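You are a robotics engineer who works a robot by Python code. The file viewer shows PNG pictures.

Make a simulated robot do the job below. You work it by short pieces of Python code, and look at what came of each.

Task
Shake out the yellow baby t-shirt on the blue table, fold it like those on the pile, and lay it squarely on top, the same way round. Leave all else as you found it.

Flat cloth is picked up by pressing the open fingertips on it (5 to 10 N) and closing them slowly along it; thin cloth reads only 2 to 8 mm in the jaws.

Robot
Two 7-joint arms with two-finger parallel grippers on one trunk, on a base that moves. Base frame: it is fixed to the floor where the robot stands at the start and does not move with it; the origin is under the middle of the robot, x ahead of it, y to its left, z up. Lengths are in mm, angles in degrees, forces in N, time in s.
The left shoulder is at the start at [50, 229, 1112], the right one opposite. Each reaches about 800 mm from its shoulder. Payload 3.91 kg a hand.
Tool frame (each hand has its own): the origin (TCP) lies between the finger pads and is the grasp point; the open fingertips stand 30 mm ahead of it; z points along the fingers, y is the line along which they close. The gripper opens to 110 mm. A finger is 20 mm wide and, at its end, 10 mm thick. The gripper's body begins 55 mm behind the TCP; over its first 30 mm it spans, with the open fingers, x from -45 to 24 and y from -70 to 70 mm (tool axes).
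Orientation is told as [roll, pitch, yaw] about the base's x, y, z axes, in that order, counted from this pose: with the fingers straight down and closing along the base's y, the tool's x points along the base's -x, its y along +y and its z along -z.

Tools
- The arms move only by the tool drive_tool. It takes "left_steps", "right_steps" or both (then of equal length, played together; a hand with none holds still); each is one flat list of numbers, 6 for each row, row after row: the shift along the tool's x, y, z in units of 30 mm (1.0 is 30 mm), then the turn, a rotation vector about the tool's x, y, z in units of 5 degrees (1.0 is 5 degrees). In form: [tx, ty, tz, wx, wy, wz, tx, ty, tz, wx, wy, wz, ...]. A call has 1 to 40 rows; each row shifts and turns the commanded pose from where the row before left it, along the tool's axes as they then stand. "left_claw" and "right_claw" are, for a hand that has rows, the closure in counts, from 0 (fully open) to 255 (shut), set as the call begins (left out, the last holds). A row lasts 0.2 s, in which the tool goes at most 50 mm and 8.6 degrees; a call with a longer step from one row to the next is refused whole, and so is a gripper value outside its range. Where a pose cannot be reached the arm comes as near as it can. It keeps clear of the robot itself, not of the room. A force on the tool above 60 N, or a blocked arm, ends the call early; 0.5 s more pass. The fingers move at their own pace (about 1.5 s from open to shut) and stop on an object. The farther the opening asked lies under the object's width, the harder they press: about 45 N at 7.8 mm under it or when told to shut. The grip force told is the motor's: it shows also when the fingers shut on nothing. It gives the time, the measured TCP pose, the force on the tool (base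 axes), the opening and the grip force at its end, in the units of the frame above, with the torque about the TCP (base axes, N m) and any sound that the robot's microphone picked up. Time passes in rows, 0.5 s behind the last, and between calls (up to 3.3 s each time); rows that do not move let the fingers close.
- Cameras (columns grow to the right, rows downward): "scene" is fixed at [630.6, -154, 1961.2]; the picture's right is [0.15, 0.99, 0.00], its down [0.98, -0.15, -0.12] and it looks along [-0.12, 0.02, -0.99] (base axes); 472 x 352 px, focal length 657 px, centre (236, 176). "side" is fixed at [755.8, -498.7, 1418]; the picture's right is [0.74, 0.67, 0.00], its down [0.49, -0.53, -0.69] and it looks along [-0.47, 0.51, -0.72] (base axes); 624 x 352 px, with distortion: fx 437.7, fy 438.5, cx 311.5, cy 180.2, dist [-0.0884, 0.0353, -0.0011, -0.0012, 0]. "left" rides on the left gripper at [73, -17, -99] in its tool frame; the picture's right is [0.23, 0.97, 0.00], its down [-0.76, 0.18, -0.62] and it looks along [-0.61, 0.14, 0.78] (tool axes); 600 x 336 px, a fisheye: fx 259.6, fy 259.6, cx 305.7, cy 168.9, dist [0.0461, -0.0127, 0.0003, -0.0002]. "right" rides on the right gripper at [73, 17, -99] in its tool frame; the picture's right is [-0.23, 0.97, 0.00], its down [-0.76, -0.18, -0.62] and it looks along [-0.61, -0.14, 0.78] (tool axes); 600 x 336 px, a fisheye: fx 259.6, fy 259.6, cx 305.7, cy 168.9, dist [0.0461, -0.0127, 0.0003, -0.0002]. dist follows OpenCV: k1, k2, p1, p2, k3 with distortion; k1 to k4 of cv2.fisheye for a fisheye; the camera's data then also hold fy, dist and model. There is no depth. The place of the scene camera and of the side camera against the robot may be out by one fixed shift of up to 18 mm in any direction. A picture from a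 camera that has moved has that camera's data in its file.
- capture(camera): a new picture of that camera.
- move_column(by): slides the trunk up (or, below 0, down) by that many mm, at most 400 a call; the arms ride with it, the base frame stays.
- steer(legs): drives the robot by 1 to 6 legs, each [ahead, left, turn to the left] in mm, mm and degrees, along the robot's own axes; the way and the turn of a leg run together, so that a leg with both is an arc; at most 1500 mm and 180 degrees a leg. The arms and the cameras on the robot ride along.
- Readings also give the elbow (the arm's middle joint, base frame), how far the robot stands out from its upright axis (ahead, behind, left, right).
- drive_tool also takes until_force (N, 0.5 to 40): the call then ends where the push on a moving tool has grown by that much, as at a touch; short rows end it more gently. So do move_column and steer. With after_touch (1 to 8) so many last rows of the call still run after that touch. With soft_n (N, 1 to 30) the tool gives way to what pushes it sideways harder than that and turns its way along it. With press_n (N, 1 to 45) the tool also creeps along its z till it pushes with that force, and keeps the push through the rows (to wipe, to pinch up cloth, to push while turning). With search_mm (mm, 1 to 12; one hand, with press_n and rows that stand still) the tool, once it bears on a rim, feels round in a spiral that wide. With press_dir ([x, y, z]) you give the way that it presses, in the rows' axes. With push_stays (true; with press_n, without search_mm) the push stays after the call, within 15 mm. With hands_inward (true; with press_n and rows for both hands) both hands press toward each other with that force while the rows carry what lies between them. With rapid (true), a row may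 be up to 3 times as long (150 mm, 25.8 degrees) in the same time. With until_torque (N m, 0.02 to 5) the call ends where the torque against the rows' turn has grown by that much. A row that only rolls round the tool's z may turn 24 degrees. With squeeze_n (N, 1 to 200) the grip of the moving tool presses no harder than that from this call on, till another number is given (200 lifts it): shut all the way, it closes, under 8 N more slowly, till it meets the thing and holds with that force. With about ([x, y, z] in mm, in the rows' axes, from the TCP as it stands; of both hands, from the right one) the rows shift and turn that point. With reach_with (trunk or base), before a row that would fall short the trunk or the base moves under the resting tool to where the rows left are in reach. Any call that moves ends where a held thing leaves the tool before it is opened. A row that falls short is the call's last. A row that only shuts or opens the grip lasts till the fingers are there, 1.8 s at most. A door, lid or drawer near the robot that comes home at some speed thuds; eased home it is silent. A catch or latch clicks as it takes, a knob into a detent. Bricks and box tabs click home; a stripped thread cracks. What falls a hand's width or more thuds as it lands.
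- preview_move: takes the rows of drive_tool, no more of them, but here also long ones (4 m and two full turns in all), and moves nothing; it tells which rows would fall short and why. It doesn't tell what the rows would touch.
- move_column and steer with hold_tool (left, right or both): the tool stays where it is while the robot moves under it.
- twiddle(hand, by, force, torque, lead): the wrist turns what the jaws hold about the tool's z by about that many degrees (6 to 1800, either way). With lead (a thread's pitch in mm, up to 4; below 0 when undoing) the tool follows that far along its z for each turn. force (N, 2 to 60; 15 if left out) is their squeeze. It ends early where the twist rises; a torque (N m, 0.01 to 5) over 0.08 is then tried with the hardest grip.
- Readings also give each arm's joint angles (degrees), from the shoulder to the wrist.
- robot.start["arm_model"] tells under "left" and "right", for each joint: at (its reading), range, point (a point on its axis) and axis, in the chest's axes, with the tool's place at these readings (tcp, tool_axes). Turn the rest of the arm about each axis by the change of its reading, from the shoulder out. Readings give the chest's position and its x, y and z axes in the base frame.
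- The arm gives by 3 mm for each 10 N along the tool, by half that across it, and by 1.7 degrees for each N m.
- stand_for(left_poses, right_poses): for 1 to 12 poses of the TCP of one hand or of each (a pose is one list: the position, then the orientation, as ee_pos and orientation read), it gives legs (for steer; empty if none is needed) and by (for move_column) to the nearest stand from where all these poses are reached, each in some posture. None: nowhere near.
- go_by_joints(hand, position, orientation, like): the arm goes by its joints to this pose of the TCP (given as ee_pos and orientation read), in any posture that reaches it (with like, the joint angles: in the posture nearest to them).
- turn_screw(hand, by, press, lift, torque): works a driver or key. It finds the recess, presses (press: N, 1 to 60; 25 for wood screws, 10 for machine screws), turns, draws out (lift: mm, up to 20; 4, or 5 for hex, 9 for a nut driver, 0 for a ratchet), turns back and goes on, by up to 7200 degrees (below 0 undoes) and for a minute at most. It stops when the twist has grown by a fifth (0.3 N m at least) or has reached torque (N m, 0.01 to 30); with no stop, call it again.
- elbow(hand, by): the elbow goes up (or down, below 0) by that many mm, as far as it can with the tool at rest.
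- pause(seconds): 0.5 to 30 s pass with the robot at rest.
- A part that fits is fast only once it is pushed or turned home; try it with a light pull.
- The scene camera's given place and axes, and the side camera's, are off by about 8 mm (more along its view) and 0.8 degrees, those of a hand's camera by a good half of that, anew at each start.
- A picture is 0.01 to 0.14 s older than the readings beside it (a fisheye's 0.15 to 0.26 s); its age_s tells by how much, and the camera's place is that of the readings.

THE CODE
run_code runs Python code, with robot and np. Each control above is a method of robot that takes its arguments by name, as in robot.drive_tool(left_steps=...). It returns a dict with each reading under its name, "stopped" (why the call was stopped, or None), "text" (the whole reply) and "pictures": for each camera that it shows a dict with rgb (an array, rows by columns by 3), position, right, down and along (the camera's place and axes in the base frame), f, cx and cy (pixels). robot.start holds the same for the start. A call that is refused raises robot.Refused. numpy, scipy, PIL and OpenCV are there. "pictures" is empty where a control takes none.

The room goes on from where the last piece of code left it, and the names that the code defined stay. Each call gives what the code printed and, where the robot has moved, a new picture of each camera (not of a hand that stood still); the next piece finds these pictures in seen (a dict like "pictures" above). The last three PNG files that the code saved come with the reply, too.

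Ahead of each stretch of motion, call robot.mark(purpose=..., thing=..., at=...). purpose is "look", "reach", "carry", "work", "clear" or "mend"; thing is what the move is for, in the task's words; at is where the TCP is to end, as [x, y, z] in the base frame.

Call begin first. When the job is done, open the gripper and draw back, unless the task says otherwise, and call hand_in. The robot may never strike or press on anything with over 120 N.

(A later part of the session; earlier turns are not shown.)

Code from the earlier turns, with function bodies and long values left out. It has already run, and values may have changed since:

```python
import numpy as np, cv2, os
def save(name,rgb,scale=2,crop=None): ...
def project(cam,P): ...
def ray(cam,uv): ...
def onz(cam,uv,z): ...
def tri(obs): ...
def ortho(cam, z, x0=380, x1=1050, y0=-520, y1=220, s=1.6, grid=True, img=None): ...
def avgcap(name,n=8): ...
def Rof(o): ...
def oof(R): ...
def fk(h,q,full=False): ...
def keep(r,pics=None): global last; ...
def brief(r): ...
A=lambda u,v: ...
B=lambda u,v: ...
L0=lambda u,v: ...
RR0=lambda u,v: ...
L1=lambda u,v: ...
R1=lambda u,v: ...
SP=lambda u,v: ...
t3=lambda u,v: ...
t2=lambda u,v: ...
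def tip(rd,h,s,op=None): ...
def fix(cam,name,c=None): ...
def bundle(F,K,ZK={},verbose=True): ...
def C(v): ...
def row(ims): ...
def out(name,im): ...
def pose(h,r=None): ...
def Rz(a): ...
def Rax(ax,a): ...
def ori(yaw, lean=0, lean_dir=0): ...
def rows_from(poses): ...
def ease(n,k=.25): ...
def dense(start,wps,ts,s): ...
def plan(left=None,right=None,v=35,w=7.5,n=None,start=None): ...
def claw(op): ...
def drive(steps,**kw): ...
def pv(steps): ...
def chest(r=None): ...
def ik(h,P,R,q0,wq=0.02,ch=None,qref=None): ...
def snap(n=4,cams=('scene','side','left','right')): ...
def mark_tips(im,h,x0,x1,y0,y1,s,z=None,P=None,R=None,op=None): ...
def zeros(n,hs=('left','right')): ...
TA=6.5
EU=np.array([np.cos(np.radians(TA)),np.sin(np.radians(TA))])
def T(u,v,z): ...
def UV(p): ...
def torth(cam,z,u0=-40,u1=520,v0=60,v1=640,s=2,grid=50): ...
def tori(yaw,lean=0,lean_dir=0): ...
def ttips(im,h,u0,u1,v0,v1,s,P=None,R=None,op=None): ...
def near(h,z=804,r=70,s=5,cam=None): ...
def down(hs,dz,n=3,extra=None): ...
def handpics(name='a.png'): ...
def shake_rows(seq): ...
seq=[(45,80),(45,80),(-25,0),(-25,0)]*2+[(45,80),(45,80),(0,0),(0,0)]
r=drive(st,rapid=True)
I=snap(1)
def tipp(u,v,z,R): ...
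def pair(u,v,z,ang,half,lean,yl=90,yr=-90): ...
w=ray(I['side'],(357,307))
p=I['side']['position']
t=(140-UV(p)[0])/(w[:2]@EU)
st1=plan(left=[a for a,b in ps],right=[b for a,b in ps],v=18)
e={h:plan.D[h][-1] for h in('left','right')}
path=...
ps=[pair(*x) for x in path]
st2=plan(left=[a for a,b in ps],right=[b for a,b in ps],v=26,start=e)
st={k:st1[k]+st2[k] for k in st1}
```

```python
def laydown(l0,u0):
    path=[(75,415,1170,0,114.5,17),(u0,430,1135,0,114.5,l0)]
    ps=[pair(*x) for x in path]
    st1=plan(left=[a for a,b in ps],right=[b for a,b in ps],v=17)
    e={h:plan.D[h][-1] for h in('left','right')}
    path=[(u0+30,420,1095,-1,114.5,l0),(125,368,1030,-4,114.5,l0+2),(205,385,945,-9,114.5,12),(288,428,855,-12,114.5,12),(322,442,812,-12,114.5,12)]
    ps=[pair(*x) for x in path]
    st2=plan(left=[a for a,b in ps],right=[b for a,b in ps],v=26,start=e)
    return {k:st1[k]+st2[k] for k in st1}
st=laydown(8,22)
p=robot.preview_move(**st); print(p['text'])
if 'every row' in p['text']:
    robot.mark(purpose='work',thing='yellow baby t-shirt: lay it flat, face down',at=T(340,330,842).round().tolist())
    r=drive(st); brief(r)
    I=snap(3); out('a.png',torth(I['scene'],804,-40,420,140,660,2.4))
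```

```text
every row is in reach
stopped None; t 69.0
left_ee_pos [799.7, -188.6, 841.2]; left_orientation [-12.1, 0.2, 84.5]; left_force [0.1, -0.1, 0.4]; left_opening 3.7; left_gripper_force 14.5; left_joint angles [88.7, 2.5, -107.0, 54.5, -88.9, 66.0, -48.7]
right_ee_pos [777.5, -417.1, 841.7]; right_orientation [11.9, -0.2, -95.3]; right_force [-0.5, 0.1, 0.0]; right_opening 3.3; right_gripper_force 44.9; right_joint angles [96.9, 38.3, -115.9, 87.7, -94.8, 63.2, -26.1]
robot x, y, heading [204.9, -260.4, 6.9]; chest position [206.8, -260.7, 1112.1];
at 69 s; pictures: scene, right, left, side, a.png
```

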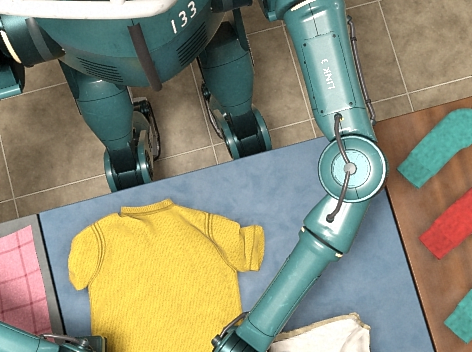

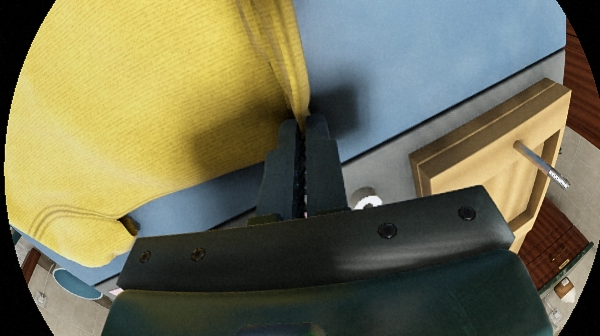

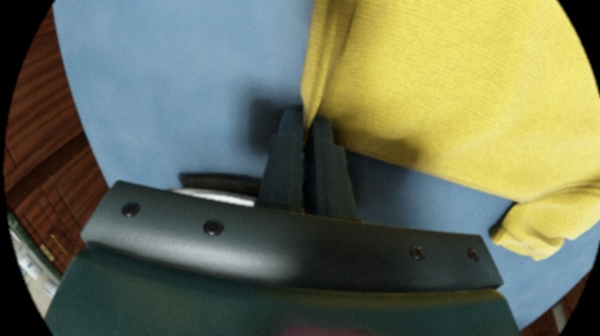

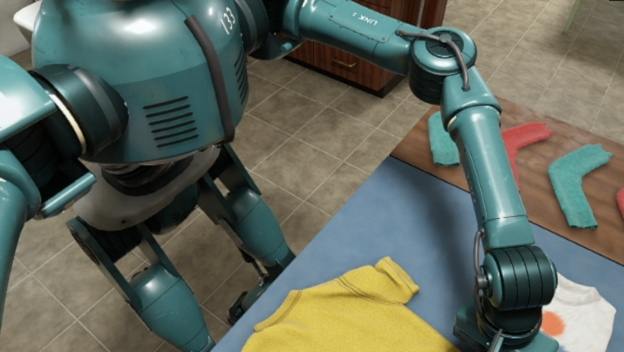

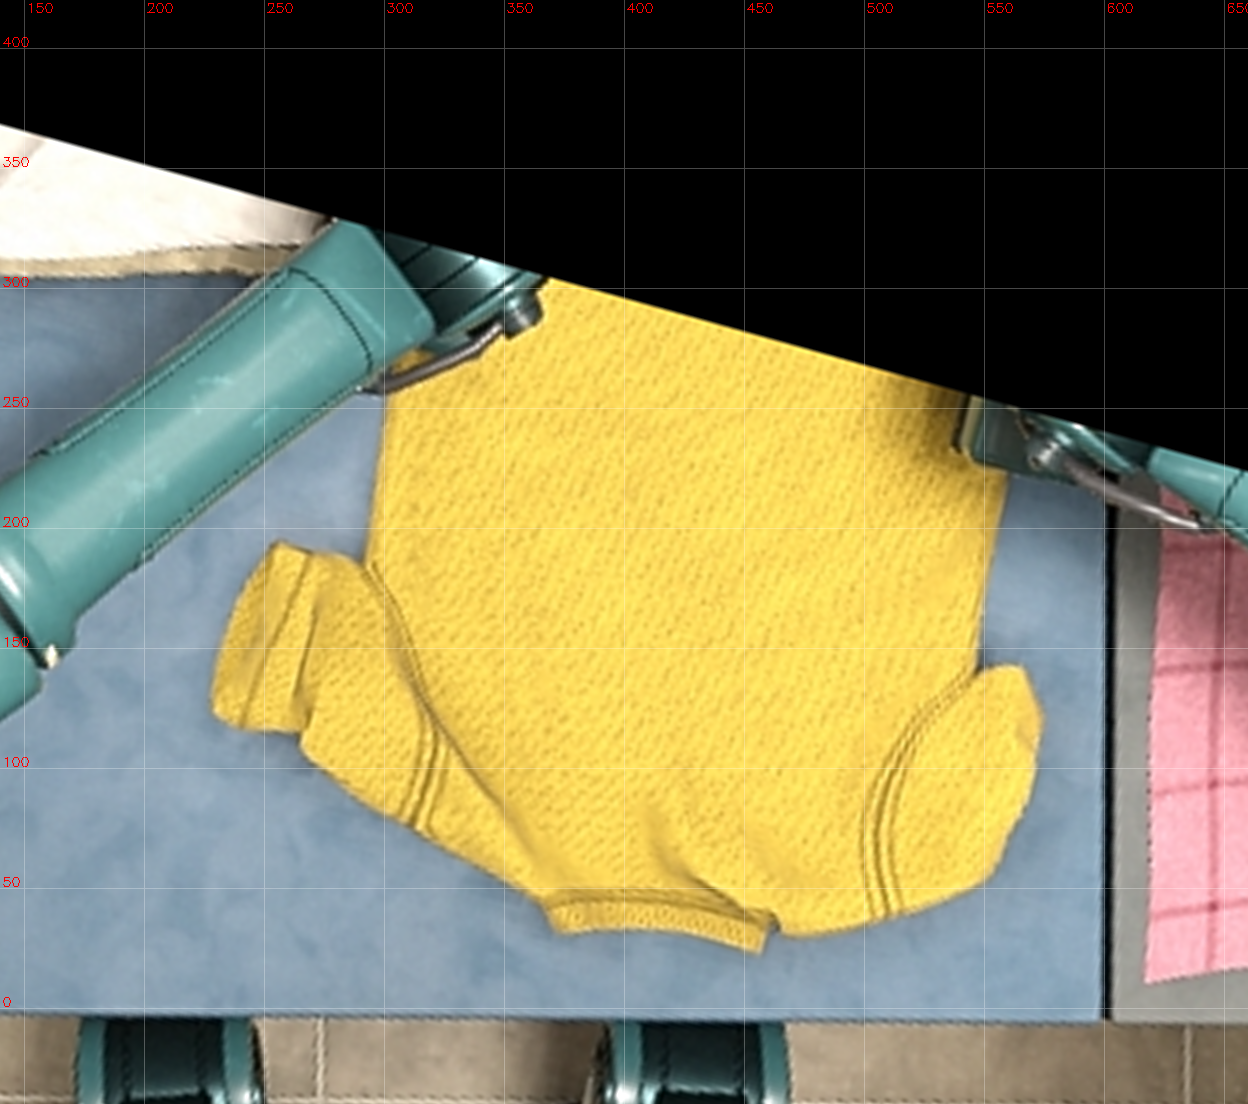

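```python
I_flat=I
robot.mark(purpose='clear',thing='yellow baby t-shirt, hem',at=T(375,333,900).round().tolist())
r=drive(zeros(2),left_claw=claw(42),right_claw=claw(42)); brief(r)
I=snap(2); handpics()
save('b.png',I['right']['rgb'],6,(0,160,200,300))
```

```text
stopped None; t 70.2
left_ee_pos [799.7, -188.4, 841.4]; left_orientation [-12.1, 0.2, 84.5]; left_force [0.1, 0.0, 0.5]; left_opening 41.8; left_gripper_force 0.1; left_joint angles [88.8, 2.5, -107.0, 54.6, -89.0, 66.0, -48.7]
right_ee_pos [777.5, -417.0, 841.8]; right_orientation [11.9, -0.1, -95.3]; right_force [-0.1, 0.1, -0.2]; right_opening 41.4; right_gripper_force 0.2; right_joint angles [96.9, 38.3, -115.9, 87.8, -94.8, 63.3, -26.1]
robot x, y, heading [204.9, -260.4, 6.9]; chest position [206.8, -260.8, 1112.1];
at 70 s; pictures: scene, right, left, side, a.png, b.png
```

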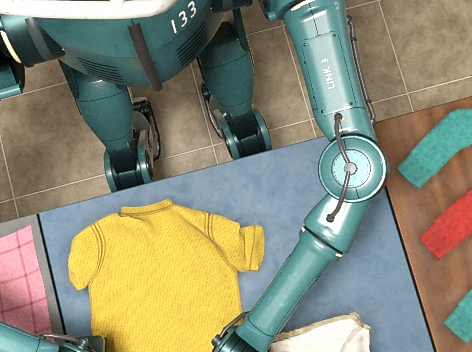

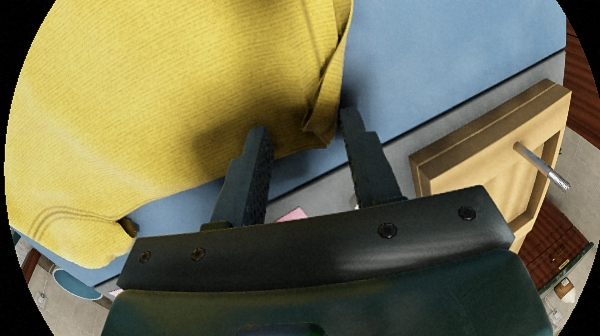

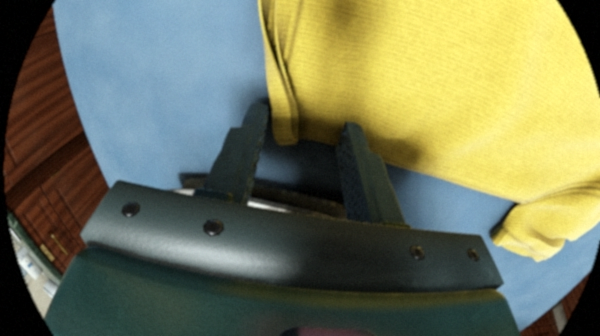

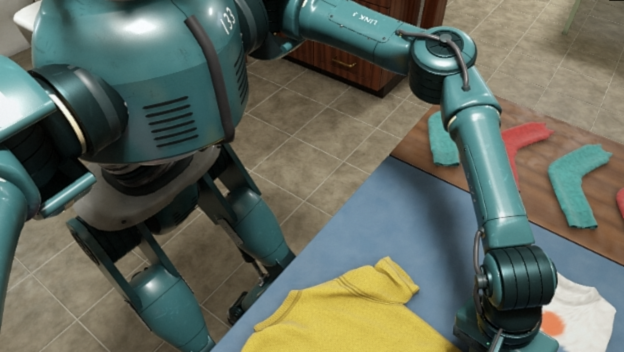

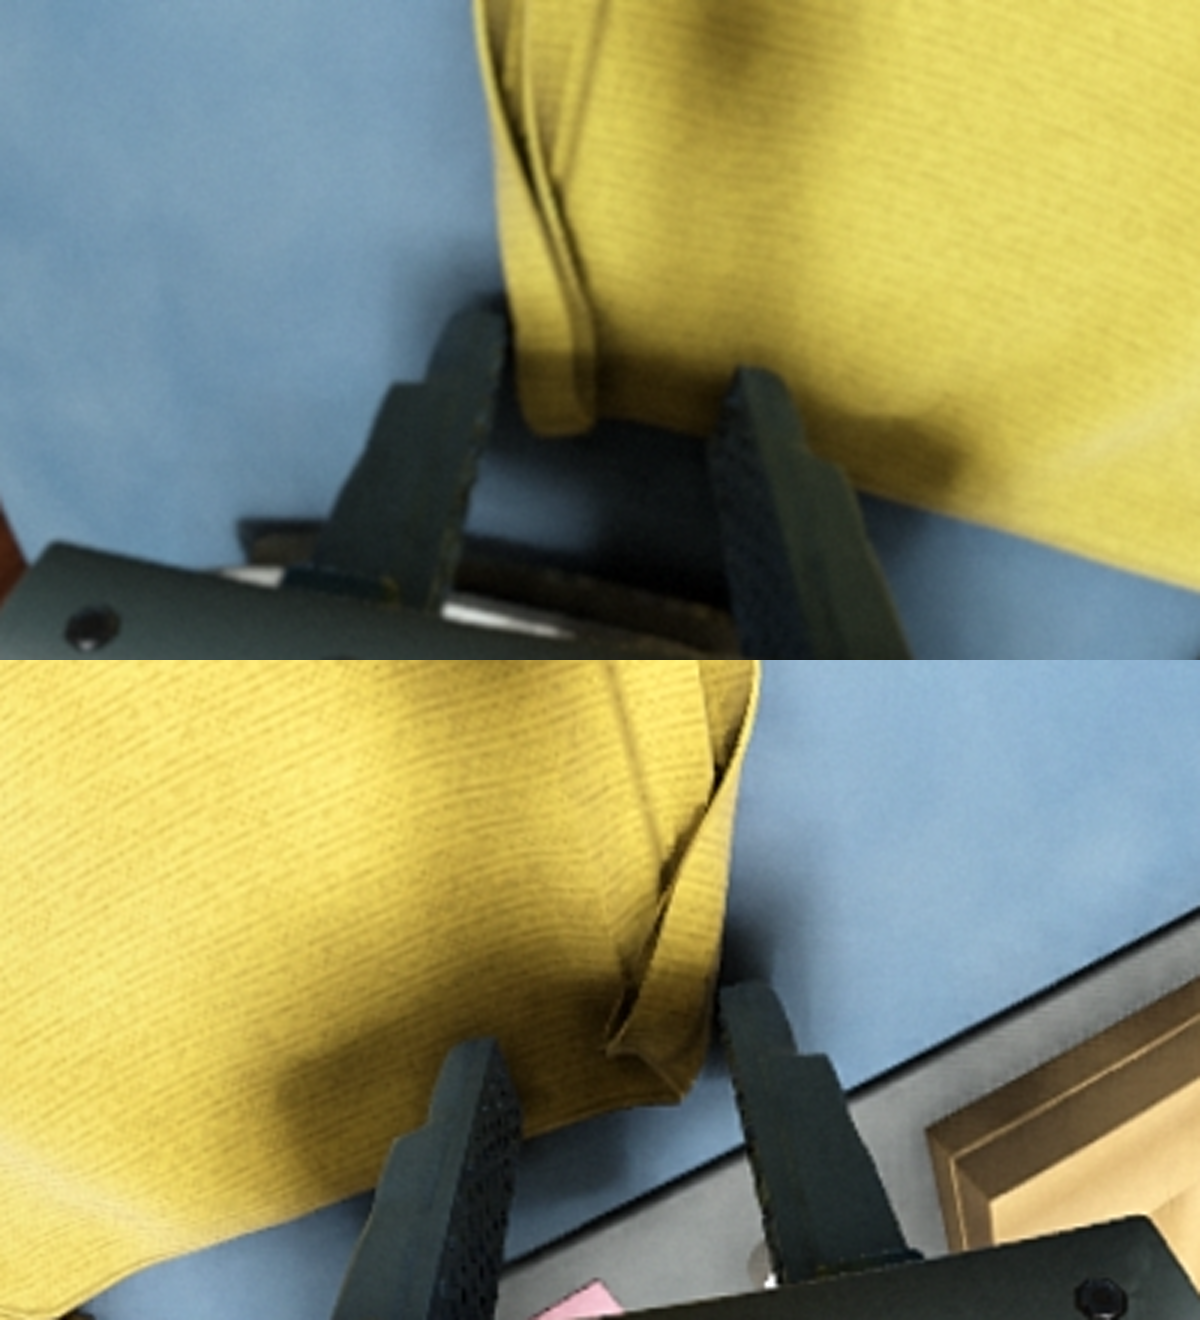

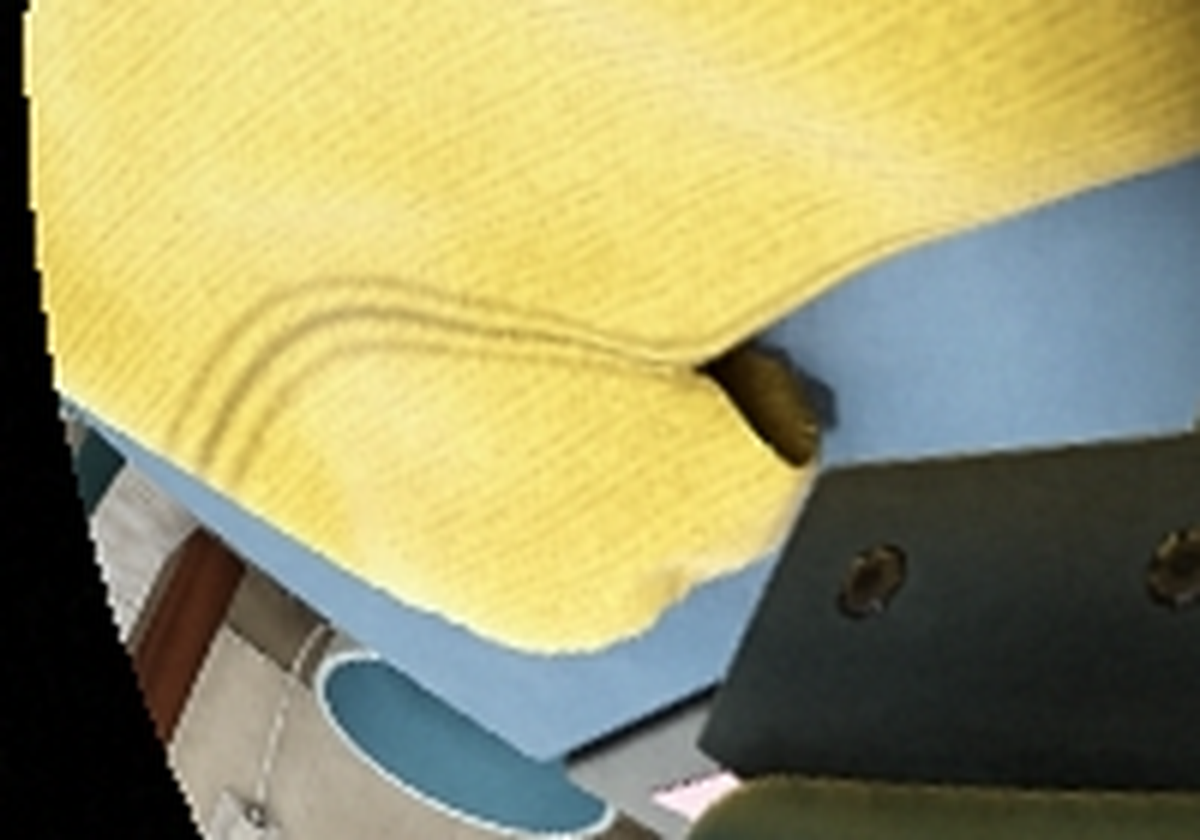

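```python
W={}
for h,dz in(('left',-1.5),('right',-3)):
    p,R=pose(h); a=np.r_[np.cos(np.radians(TA-10)),np.sin(np.radians(TA-10)),0]
    W[h]=[(p+a*10+[0,0,dz],R),(p+a*48+[0,0,dz],R),(p+a*52+[0,0,22],R),(p+a*25+[0,0,70],R)]
st=plan(**W,v=13); pv(st)
r=drive(st); brief(r)
I=snap(3); handpics()
box=(250,420,280,620,4)
out('b.png',row([torth(I['left'],804,270,430,270,430,5,25),torth(I['right'],804,230,390,470,630,5,25)]))
```

```text
12 rows: every row is in reach
stopped None; t 73.1
left_ee_pos [825.4, -190.4, 911.3]; left_orientation [-12.1, -0.2, 84.4]; left_force [0.0, -0.6, 0.2]; left_opening 41.8; left_gripper_force 0.1; left_joint angles [93.6, -1.6, -103.0, 44.6, -85.0, 73.4, -56.0]
right_ee_pos [801.9, -419.2, 912.3]; right_orientation [11.9, -0.2, -95.3]; right_force [-0.4, -0.2, -0.1]; right_opening 41.4; right_gripper_force 0.1; right_joint angles [102.9, 37.4, -112.7, 83.0, -88.1, 70.3, -32.7]
robot x, y, heading [204.9, -260.4, 6.9]; chest position [206.9, -260.7, 1112.3];
at 73 s; pictures: scene, right, left, side, a.png, b.png
```

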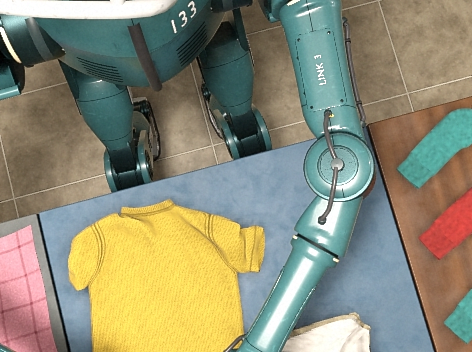

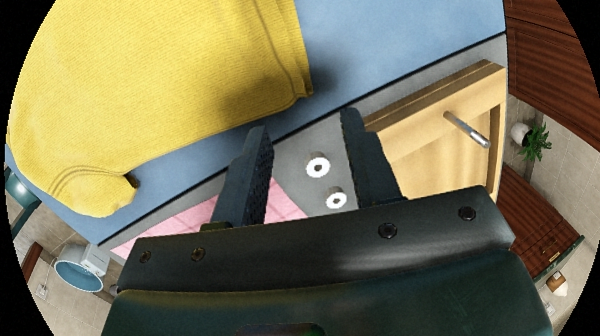

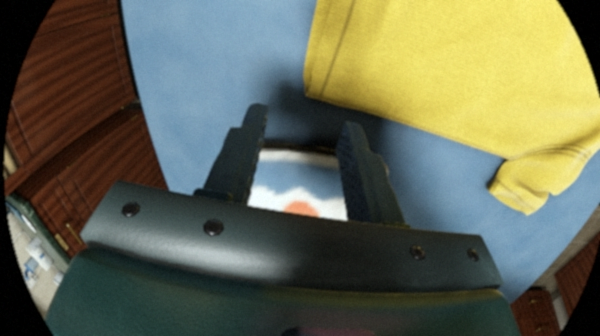

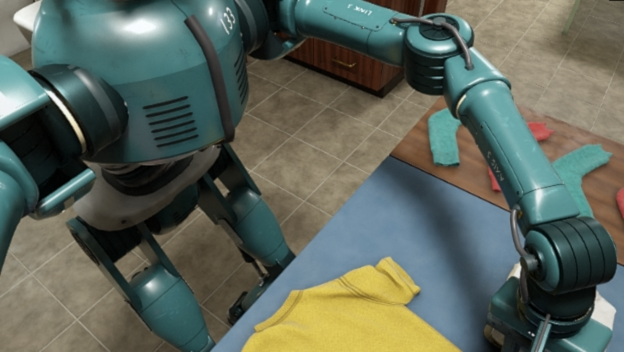

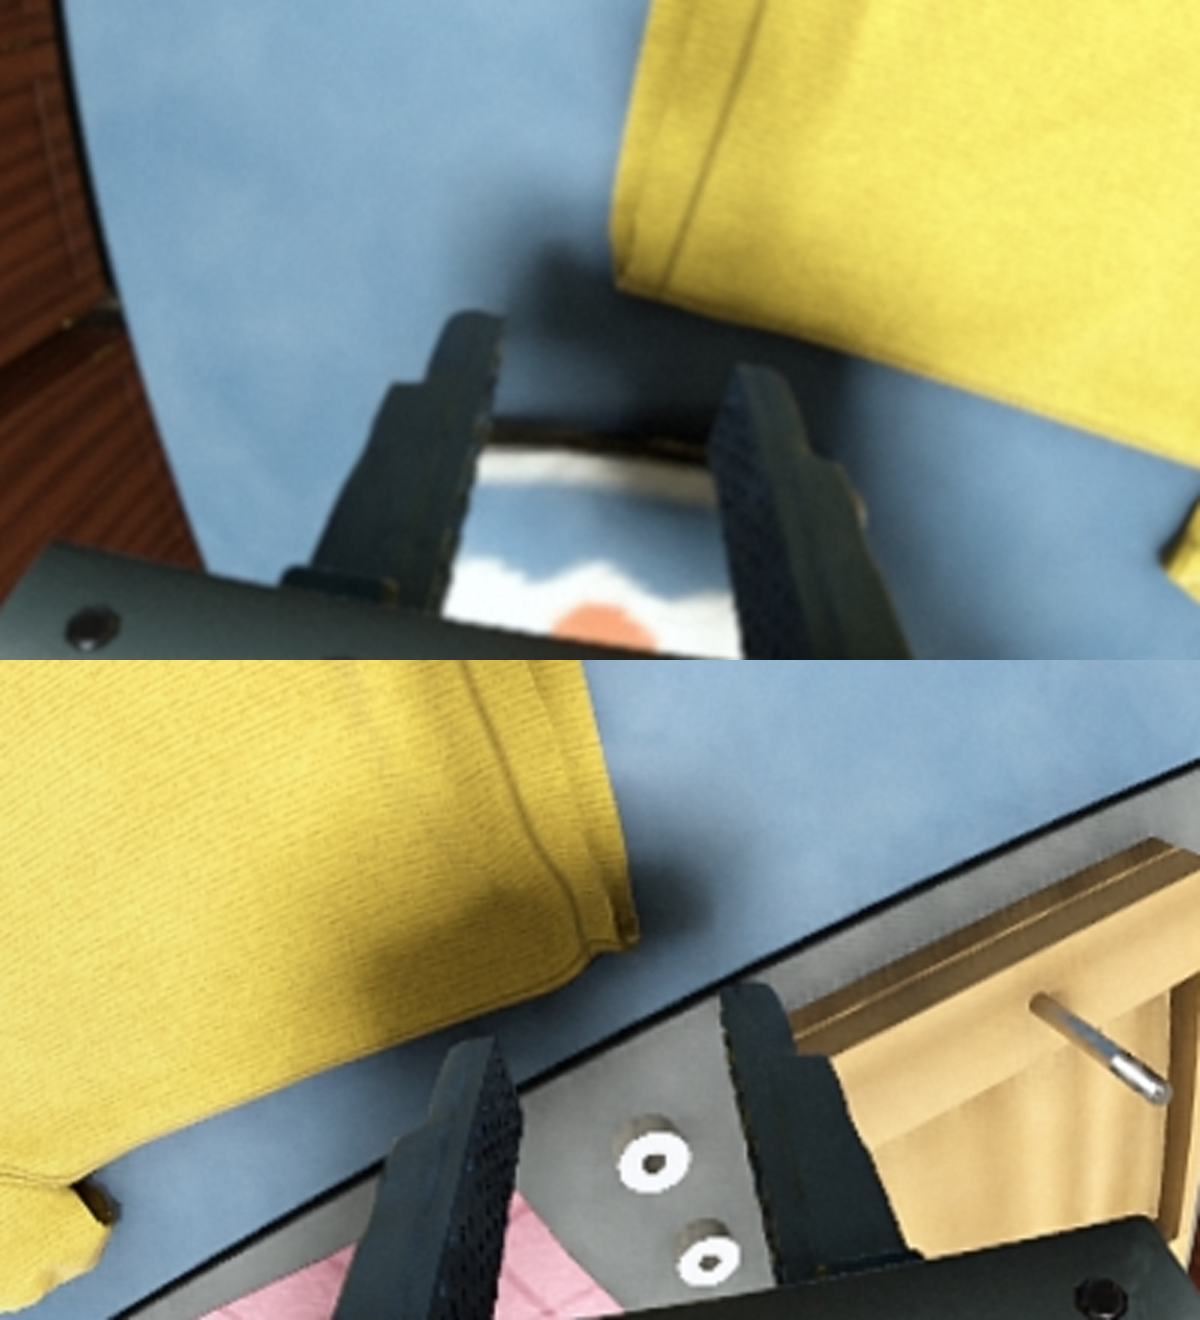

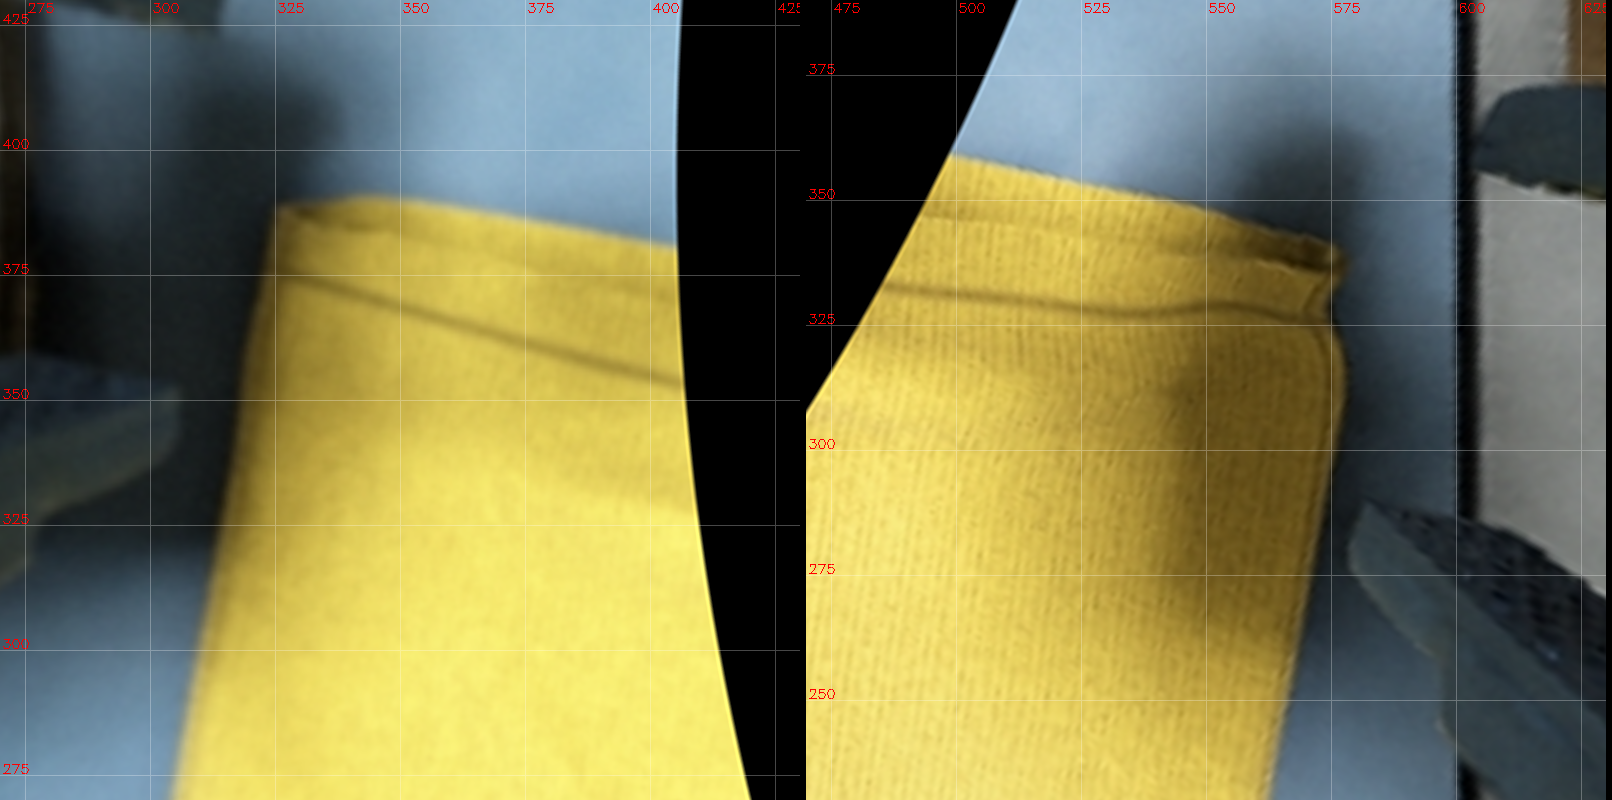

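```python
SF=dict(o=np.array([364.5,451.]),ang=-9.)
def sax():
    a=np.radians(SF['ang']); return np.array([np.cos(a),-np.sin(a)]),np.array([np.sin(a),np.cos(a)])
def Sp(s,w,z): a,n=sax(); q=SF['o']+s*a+w*n; return T(q[0],q[1],z)
def SW(p): a,n=sax(); q=UV(p); d=q[:2]-SF['o']; return np.array([d@a,d@n,q[2]])
def sori(yaw,back=0,side=0):
    # yaw in the shirt's frame; the top leans toward the robot by `back`, to the right by `side`
    A=TA+SF['ang']; d=np.radians(A)
    return Rax([np.cos(d),np.sin(d),0],side)@ori(yaw+A,back,180+A)
def stip(s,w,z,R): return (Sp(s,w,z)-30*R[:,2],R)
def sorth(cam,z,s0=-400,s1=40,w0=-260,w1=220,sc=2.4,grid=25,tips=()):
    H=int((s1-s0)*sc);W=int((w1-w0)*sc)
    SS,WW=np.meshgrid(s1-(np.arange(H)+.5)/sc,w0+(np.arange(W)+.5)/sc,indexing='ij')
    o=Sp(0,0,z); es=Sp(1,0,z)-o; ew=Sp(0,1,z)-o
    uv=project(cam,o+SS.ravel()[:,None]*es+WW.ravel()[:,None]*ew).astype(np.float32)
    im=np.ascontiguousarray(cv2.remap(np.ascontiguousarray(cam['rgb']),(uv[:,0]-.5).reshape(H,W),(uv[:,1]-.5).reshape(H,W),cv2.INTER_CUBIC))
    ov=im.copy()
    for u in range(int(np.ceil(s0/grid))*grid,int(s1),grid):
        r=int((s1-u)*sc); cv2.line(ov,(0,r),(W,r),(255,255,255),1)
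        for i in(im,ov): cv2.putText(i,str(u),(2,r-2),0,.42,(255,0,0),1)
    for v in range(int(np.ceil(w0/grid))*grid,int(w1),grid):
        c=int((v-w0)*sc); cv2.line(ov,(c,0),(c,H),(255,255,255),1)
        for i in(im,ov): cv2.putText(i,str(v),(c+2,12),0,.42,(255,0,0),1)
    im=cv2.addWeighted(im,.75,ov,.25,0)
    for h in tips:
        p,Rr=pose(h); op=last[h+'_opening']
        for sg in(-1,1):
            pts=[SW(p+Rr@np.array([a,sg*(op/2+b),30])) for a,b in((-10,0),(10,0),(10,10),(-10,10))]
            cv2.polylines(im,[np.array([[(q[1]-w0)*sc,(s1-q[0])*sc] for q in pts]).round().astype(np.int32)],True,(255,0,0),1)
    return im
def snear(h,z=804,r=70,sc=5,cam=None):
    p,R=pose(h); c=SW(p+R@np.array([0,0,30.]))
    return sorth(I[cam or h],z,c[0]-r,c[0]+r,c[1]-r,c[1]+r,sc,25,(h,))
print(sori(0,0,20)[:,2], SW(Sp(0,0,0)-100*sori(0,0,20)[:,2]))
out('a.png',sorth(I['scene'],805))
LB=17
hl=stip(-252,-171,835,sori(-5,LB)); hr=stip(-32,-120,835,sori(0,LB))
st=plan(left=[stip(-130,-185,900,sori(45,14)),hl],right=[stip(-25,20,900,sori(-45,14)),hr],v=30); pv(st)
e={h:plan.D[h][-1] for h in('left','right')}
st2=plan(left=[stip(-252,-171,803,sori(-5,LB)),stip(-252,-75,880,sori(0,LB)),stip(-252,30,815,sori(0,LB))],right=[stip(-32,-120,803,sori(0,LB)),stip(-32,-75,830,sori(0,LB)),stip(-32,-45,812,sori(0,LB))],start=e)
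pv({k:st[k]+st2[k] for k in st})
```

```text
[ 0.   0.3 -0.9] [-0.  34.2 94. ]
16 rows: every row is in reach
26 rows: every row is in reach
at 73 s; pictures: scene, side, a.png
```

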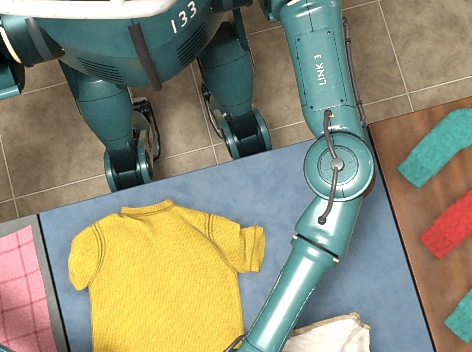

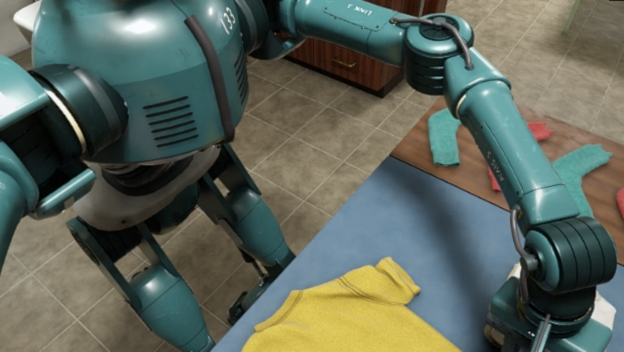

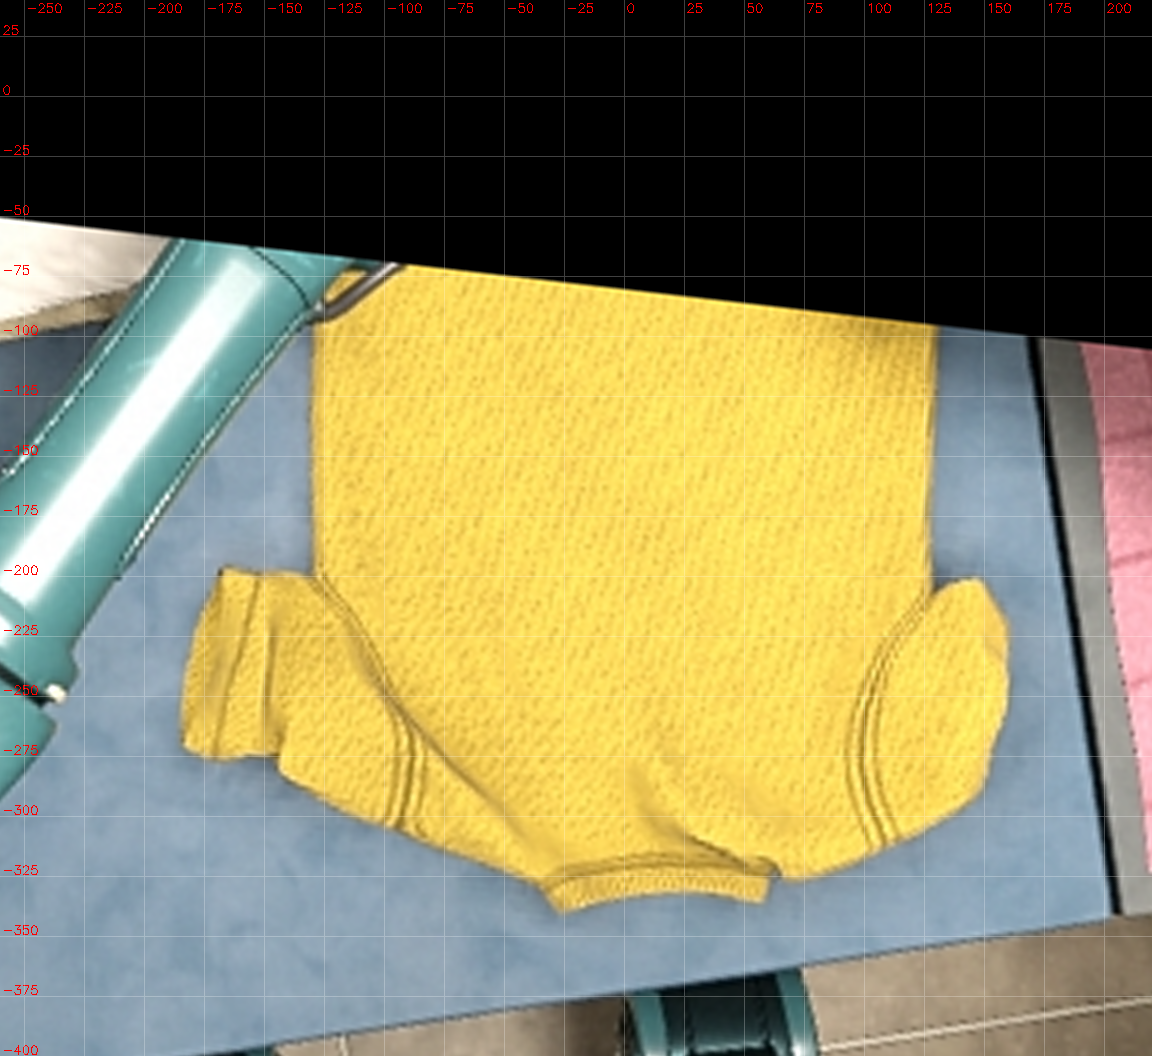

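```python
hl=stip(-253,-177,832,sori(-6,LB)); hr=stip(-30,-119,832,sori(0,LB))
st=plan(left=[stip(-140,-185,895,sori(45,14)),hl],right=[stip(-20,30,890,sori(-45,14)),hr],v=30)
robot.mark(purpose='reach',thing='yellow baby t-shirt, left cuff and left hem corner',at=hl[0].round().tolist())
r=drive(st,left_claw=claw(32),right_claw=claw(32)); brief(r)
I=snap(3); out('a.png',row([snear('left',807),snear('right')]))
```

```text
stopped None; t 76.8
left_ee_pos [584.0, -118.8, 860.8]; left_orientation [1.7, -16.8, -8.5]; left_force [0.1, -0.5, 0.4]; left_opening 31.8; left_gripper_force 0.0; left_joint angles [102.0, 32.6, -117.2, 124.3, -111.5, 65.5, -98.0]
right_ee_pos [805.3, -185.6, 860.4]; right_orientation [0.0, -17.2, -2.9]; right_force [-0.5, -0.1, -0.1]; right_opening 31.4; right_gripper_force 0.0; right_joint angles [92.1, 0.1, -110.1, 55.9, -93.2, 67.7, -111.1]
robot x, y, heading [204.9, -260.4, 6.9]; chest position [206.8, -260.8, 1111.9];
at 77 s; pictures: scene, right, left, side, a.png
```

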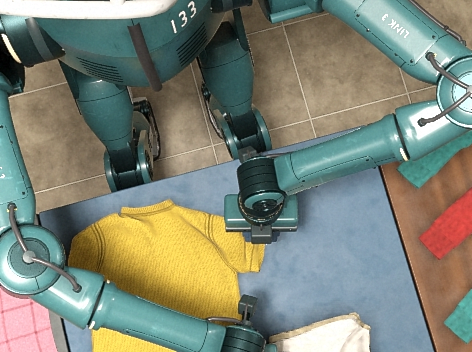

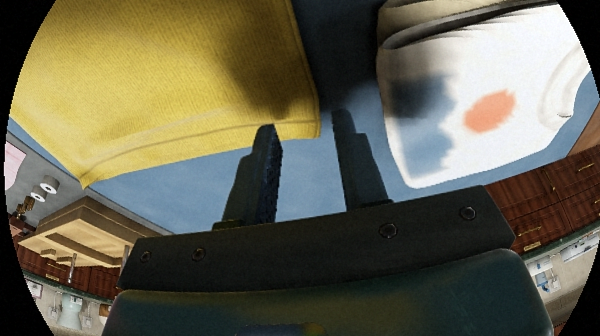

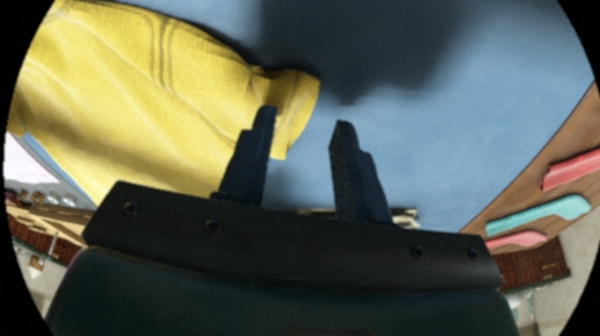

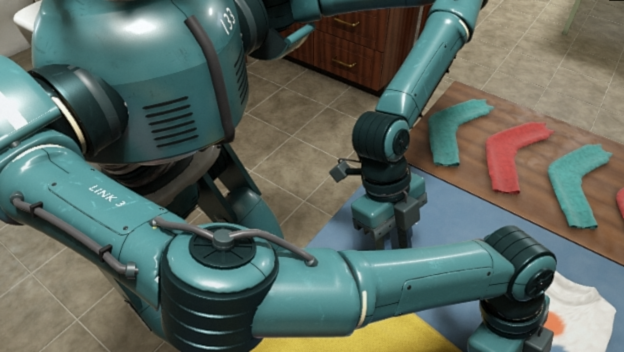

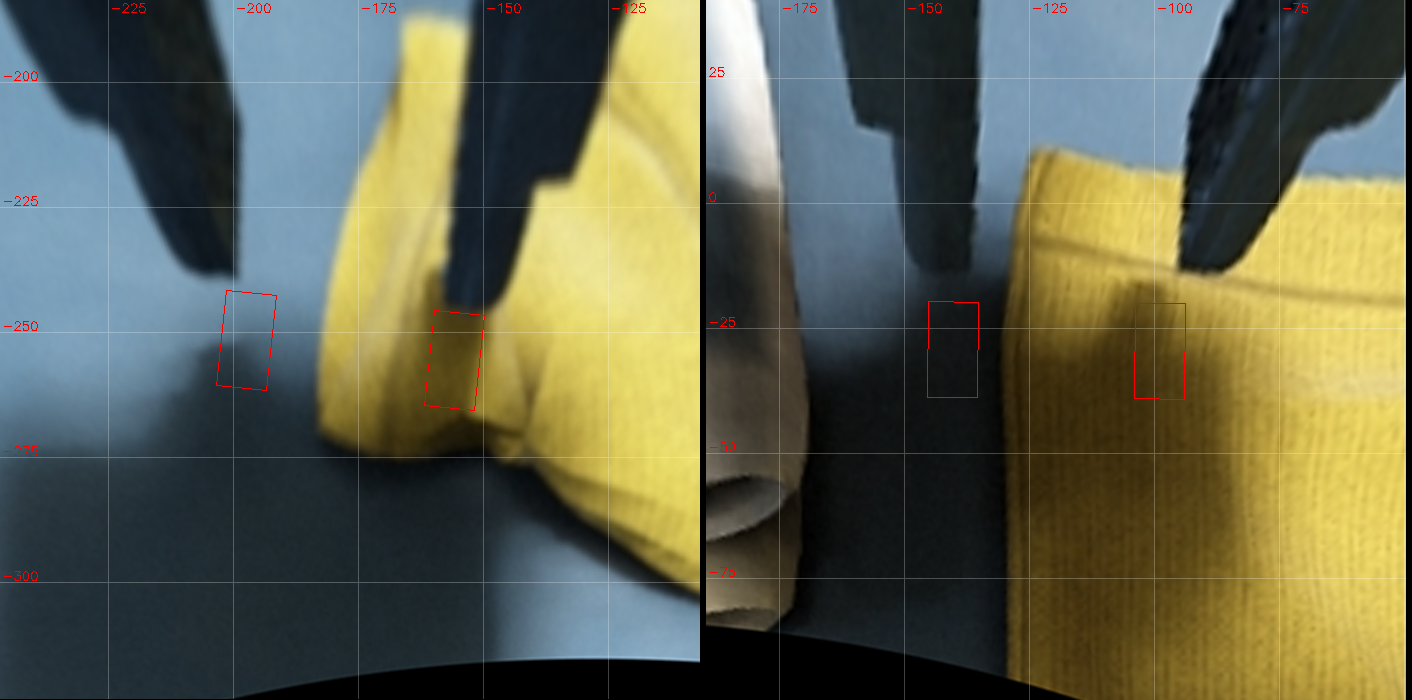

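```python
save('b.png',I['left']['rgb'],6,(130,20,380,200))
st=plan(left=[stip(-246,-177,810,sori(-6,LB))],right=[stip(-29,-120,809,sori(0,LB))],v=12)
r=drive(st)
r=drive(zeros(5),press_n=7); brief(r); print([SW(pose(h)[0]+30*pose(h)[1][:,2]) for h in('left','right')])
r=drive(zeros(4),press_n=7,left_claw=255,right_claw=255); brief(r)
I=snap(3); handpics(); out('c.png',sorth(I['scene'],805))
```

```text
stopped None; t 79.0
left_ee_pos [593.3, -119.7, 834.0]; left_orientation [1.4, -17.0, -9.0]; left_force [-1.3, -0.1, 6.9]; left_opening 31.8; left_gripper_force 0.1; left_joint angles [98.3, 31.3, -118.8, 120.7, -115.2, 63.0, -98.7]
right_ee_pos [808.6, -185.3, 832.0]; right_orientation [-0.1, -16.8, -2.4]; right_force [-1.6, -0.5, 6.5]; right_opening 31.4; right_gripper_force 0.4; right_joint angles [88.6, -1.5, -110.9, 51.7, -93.9, 65.5, -113.3]
robot x, y, heading [204.9, -260.4, 6.9]; chest position [205.5, -261.0, 1112.2]; 
[array([-244. , -176. ,  805.3]), array([ -26.2, -120.1,  803.3])]
stopped None; t 80.8
left_ee_pos [593.4, -120.5, 833.8]; left_orientation [1.7, -17.1, -9.2]; left_force [0.0, -0.7, 6.1]; left_opening 2.2; left_gripper_force 45.2; left_joint angles [98.3, 31.1, -118.8, 120.7, -115.5, 63.3, -98.3]
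right_ee_pos [808.8, -185.6, 832.0]; right_orientation [-0.1, -17.0, -2.4]; right_force [-1.0, -0.7, 7.4]; right_opening 2.2; right_gripper_force 44.9; right_joint angles [88.7, -1.4, -111.0, 51.9, -94.1, 65.5, -113.0]
robot x, y, heading [204.9, -260.4, 6.9]; chest position [205.6, -261.1, 1112.0];
at 81 s; pictures: scene, right, left, side, b.png, a.png, c.png
```

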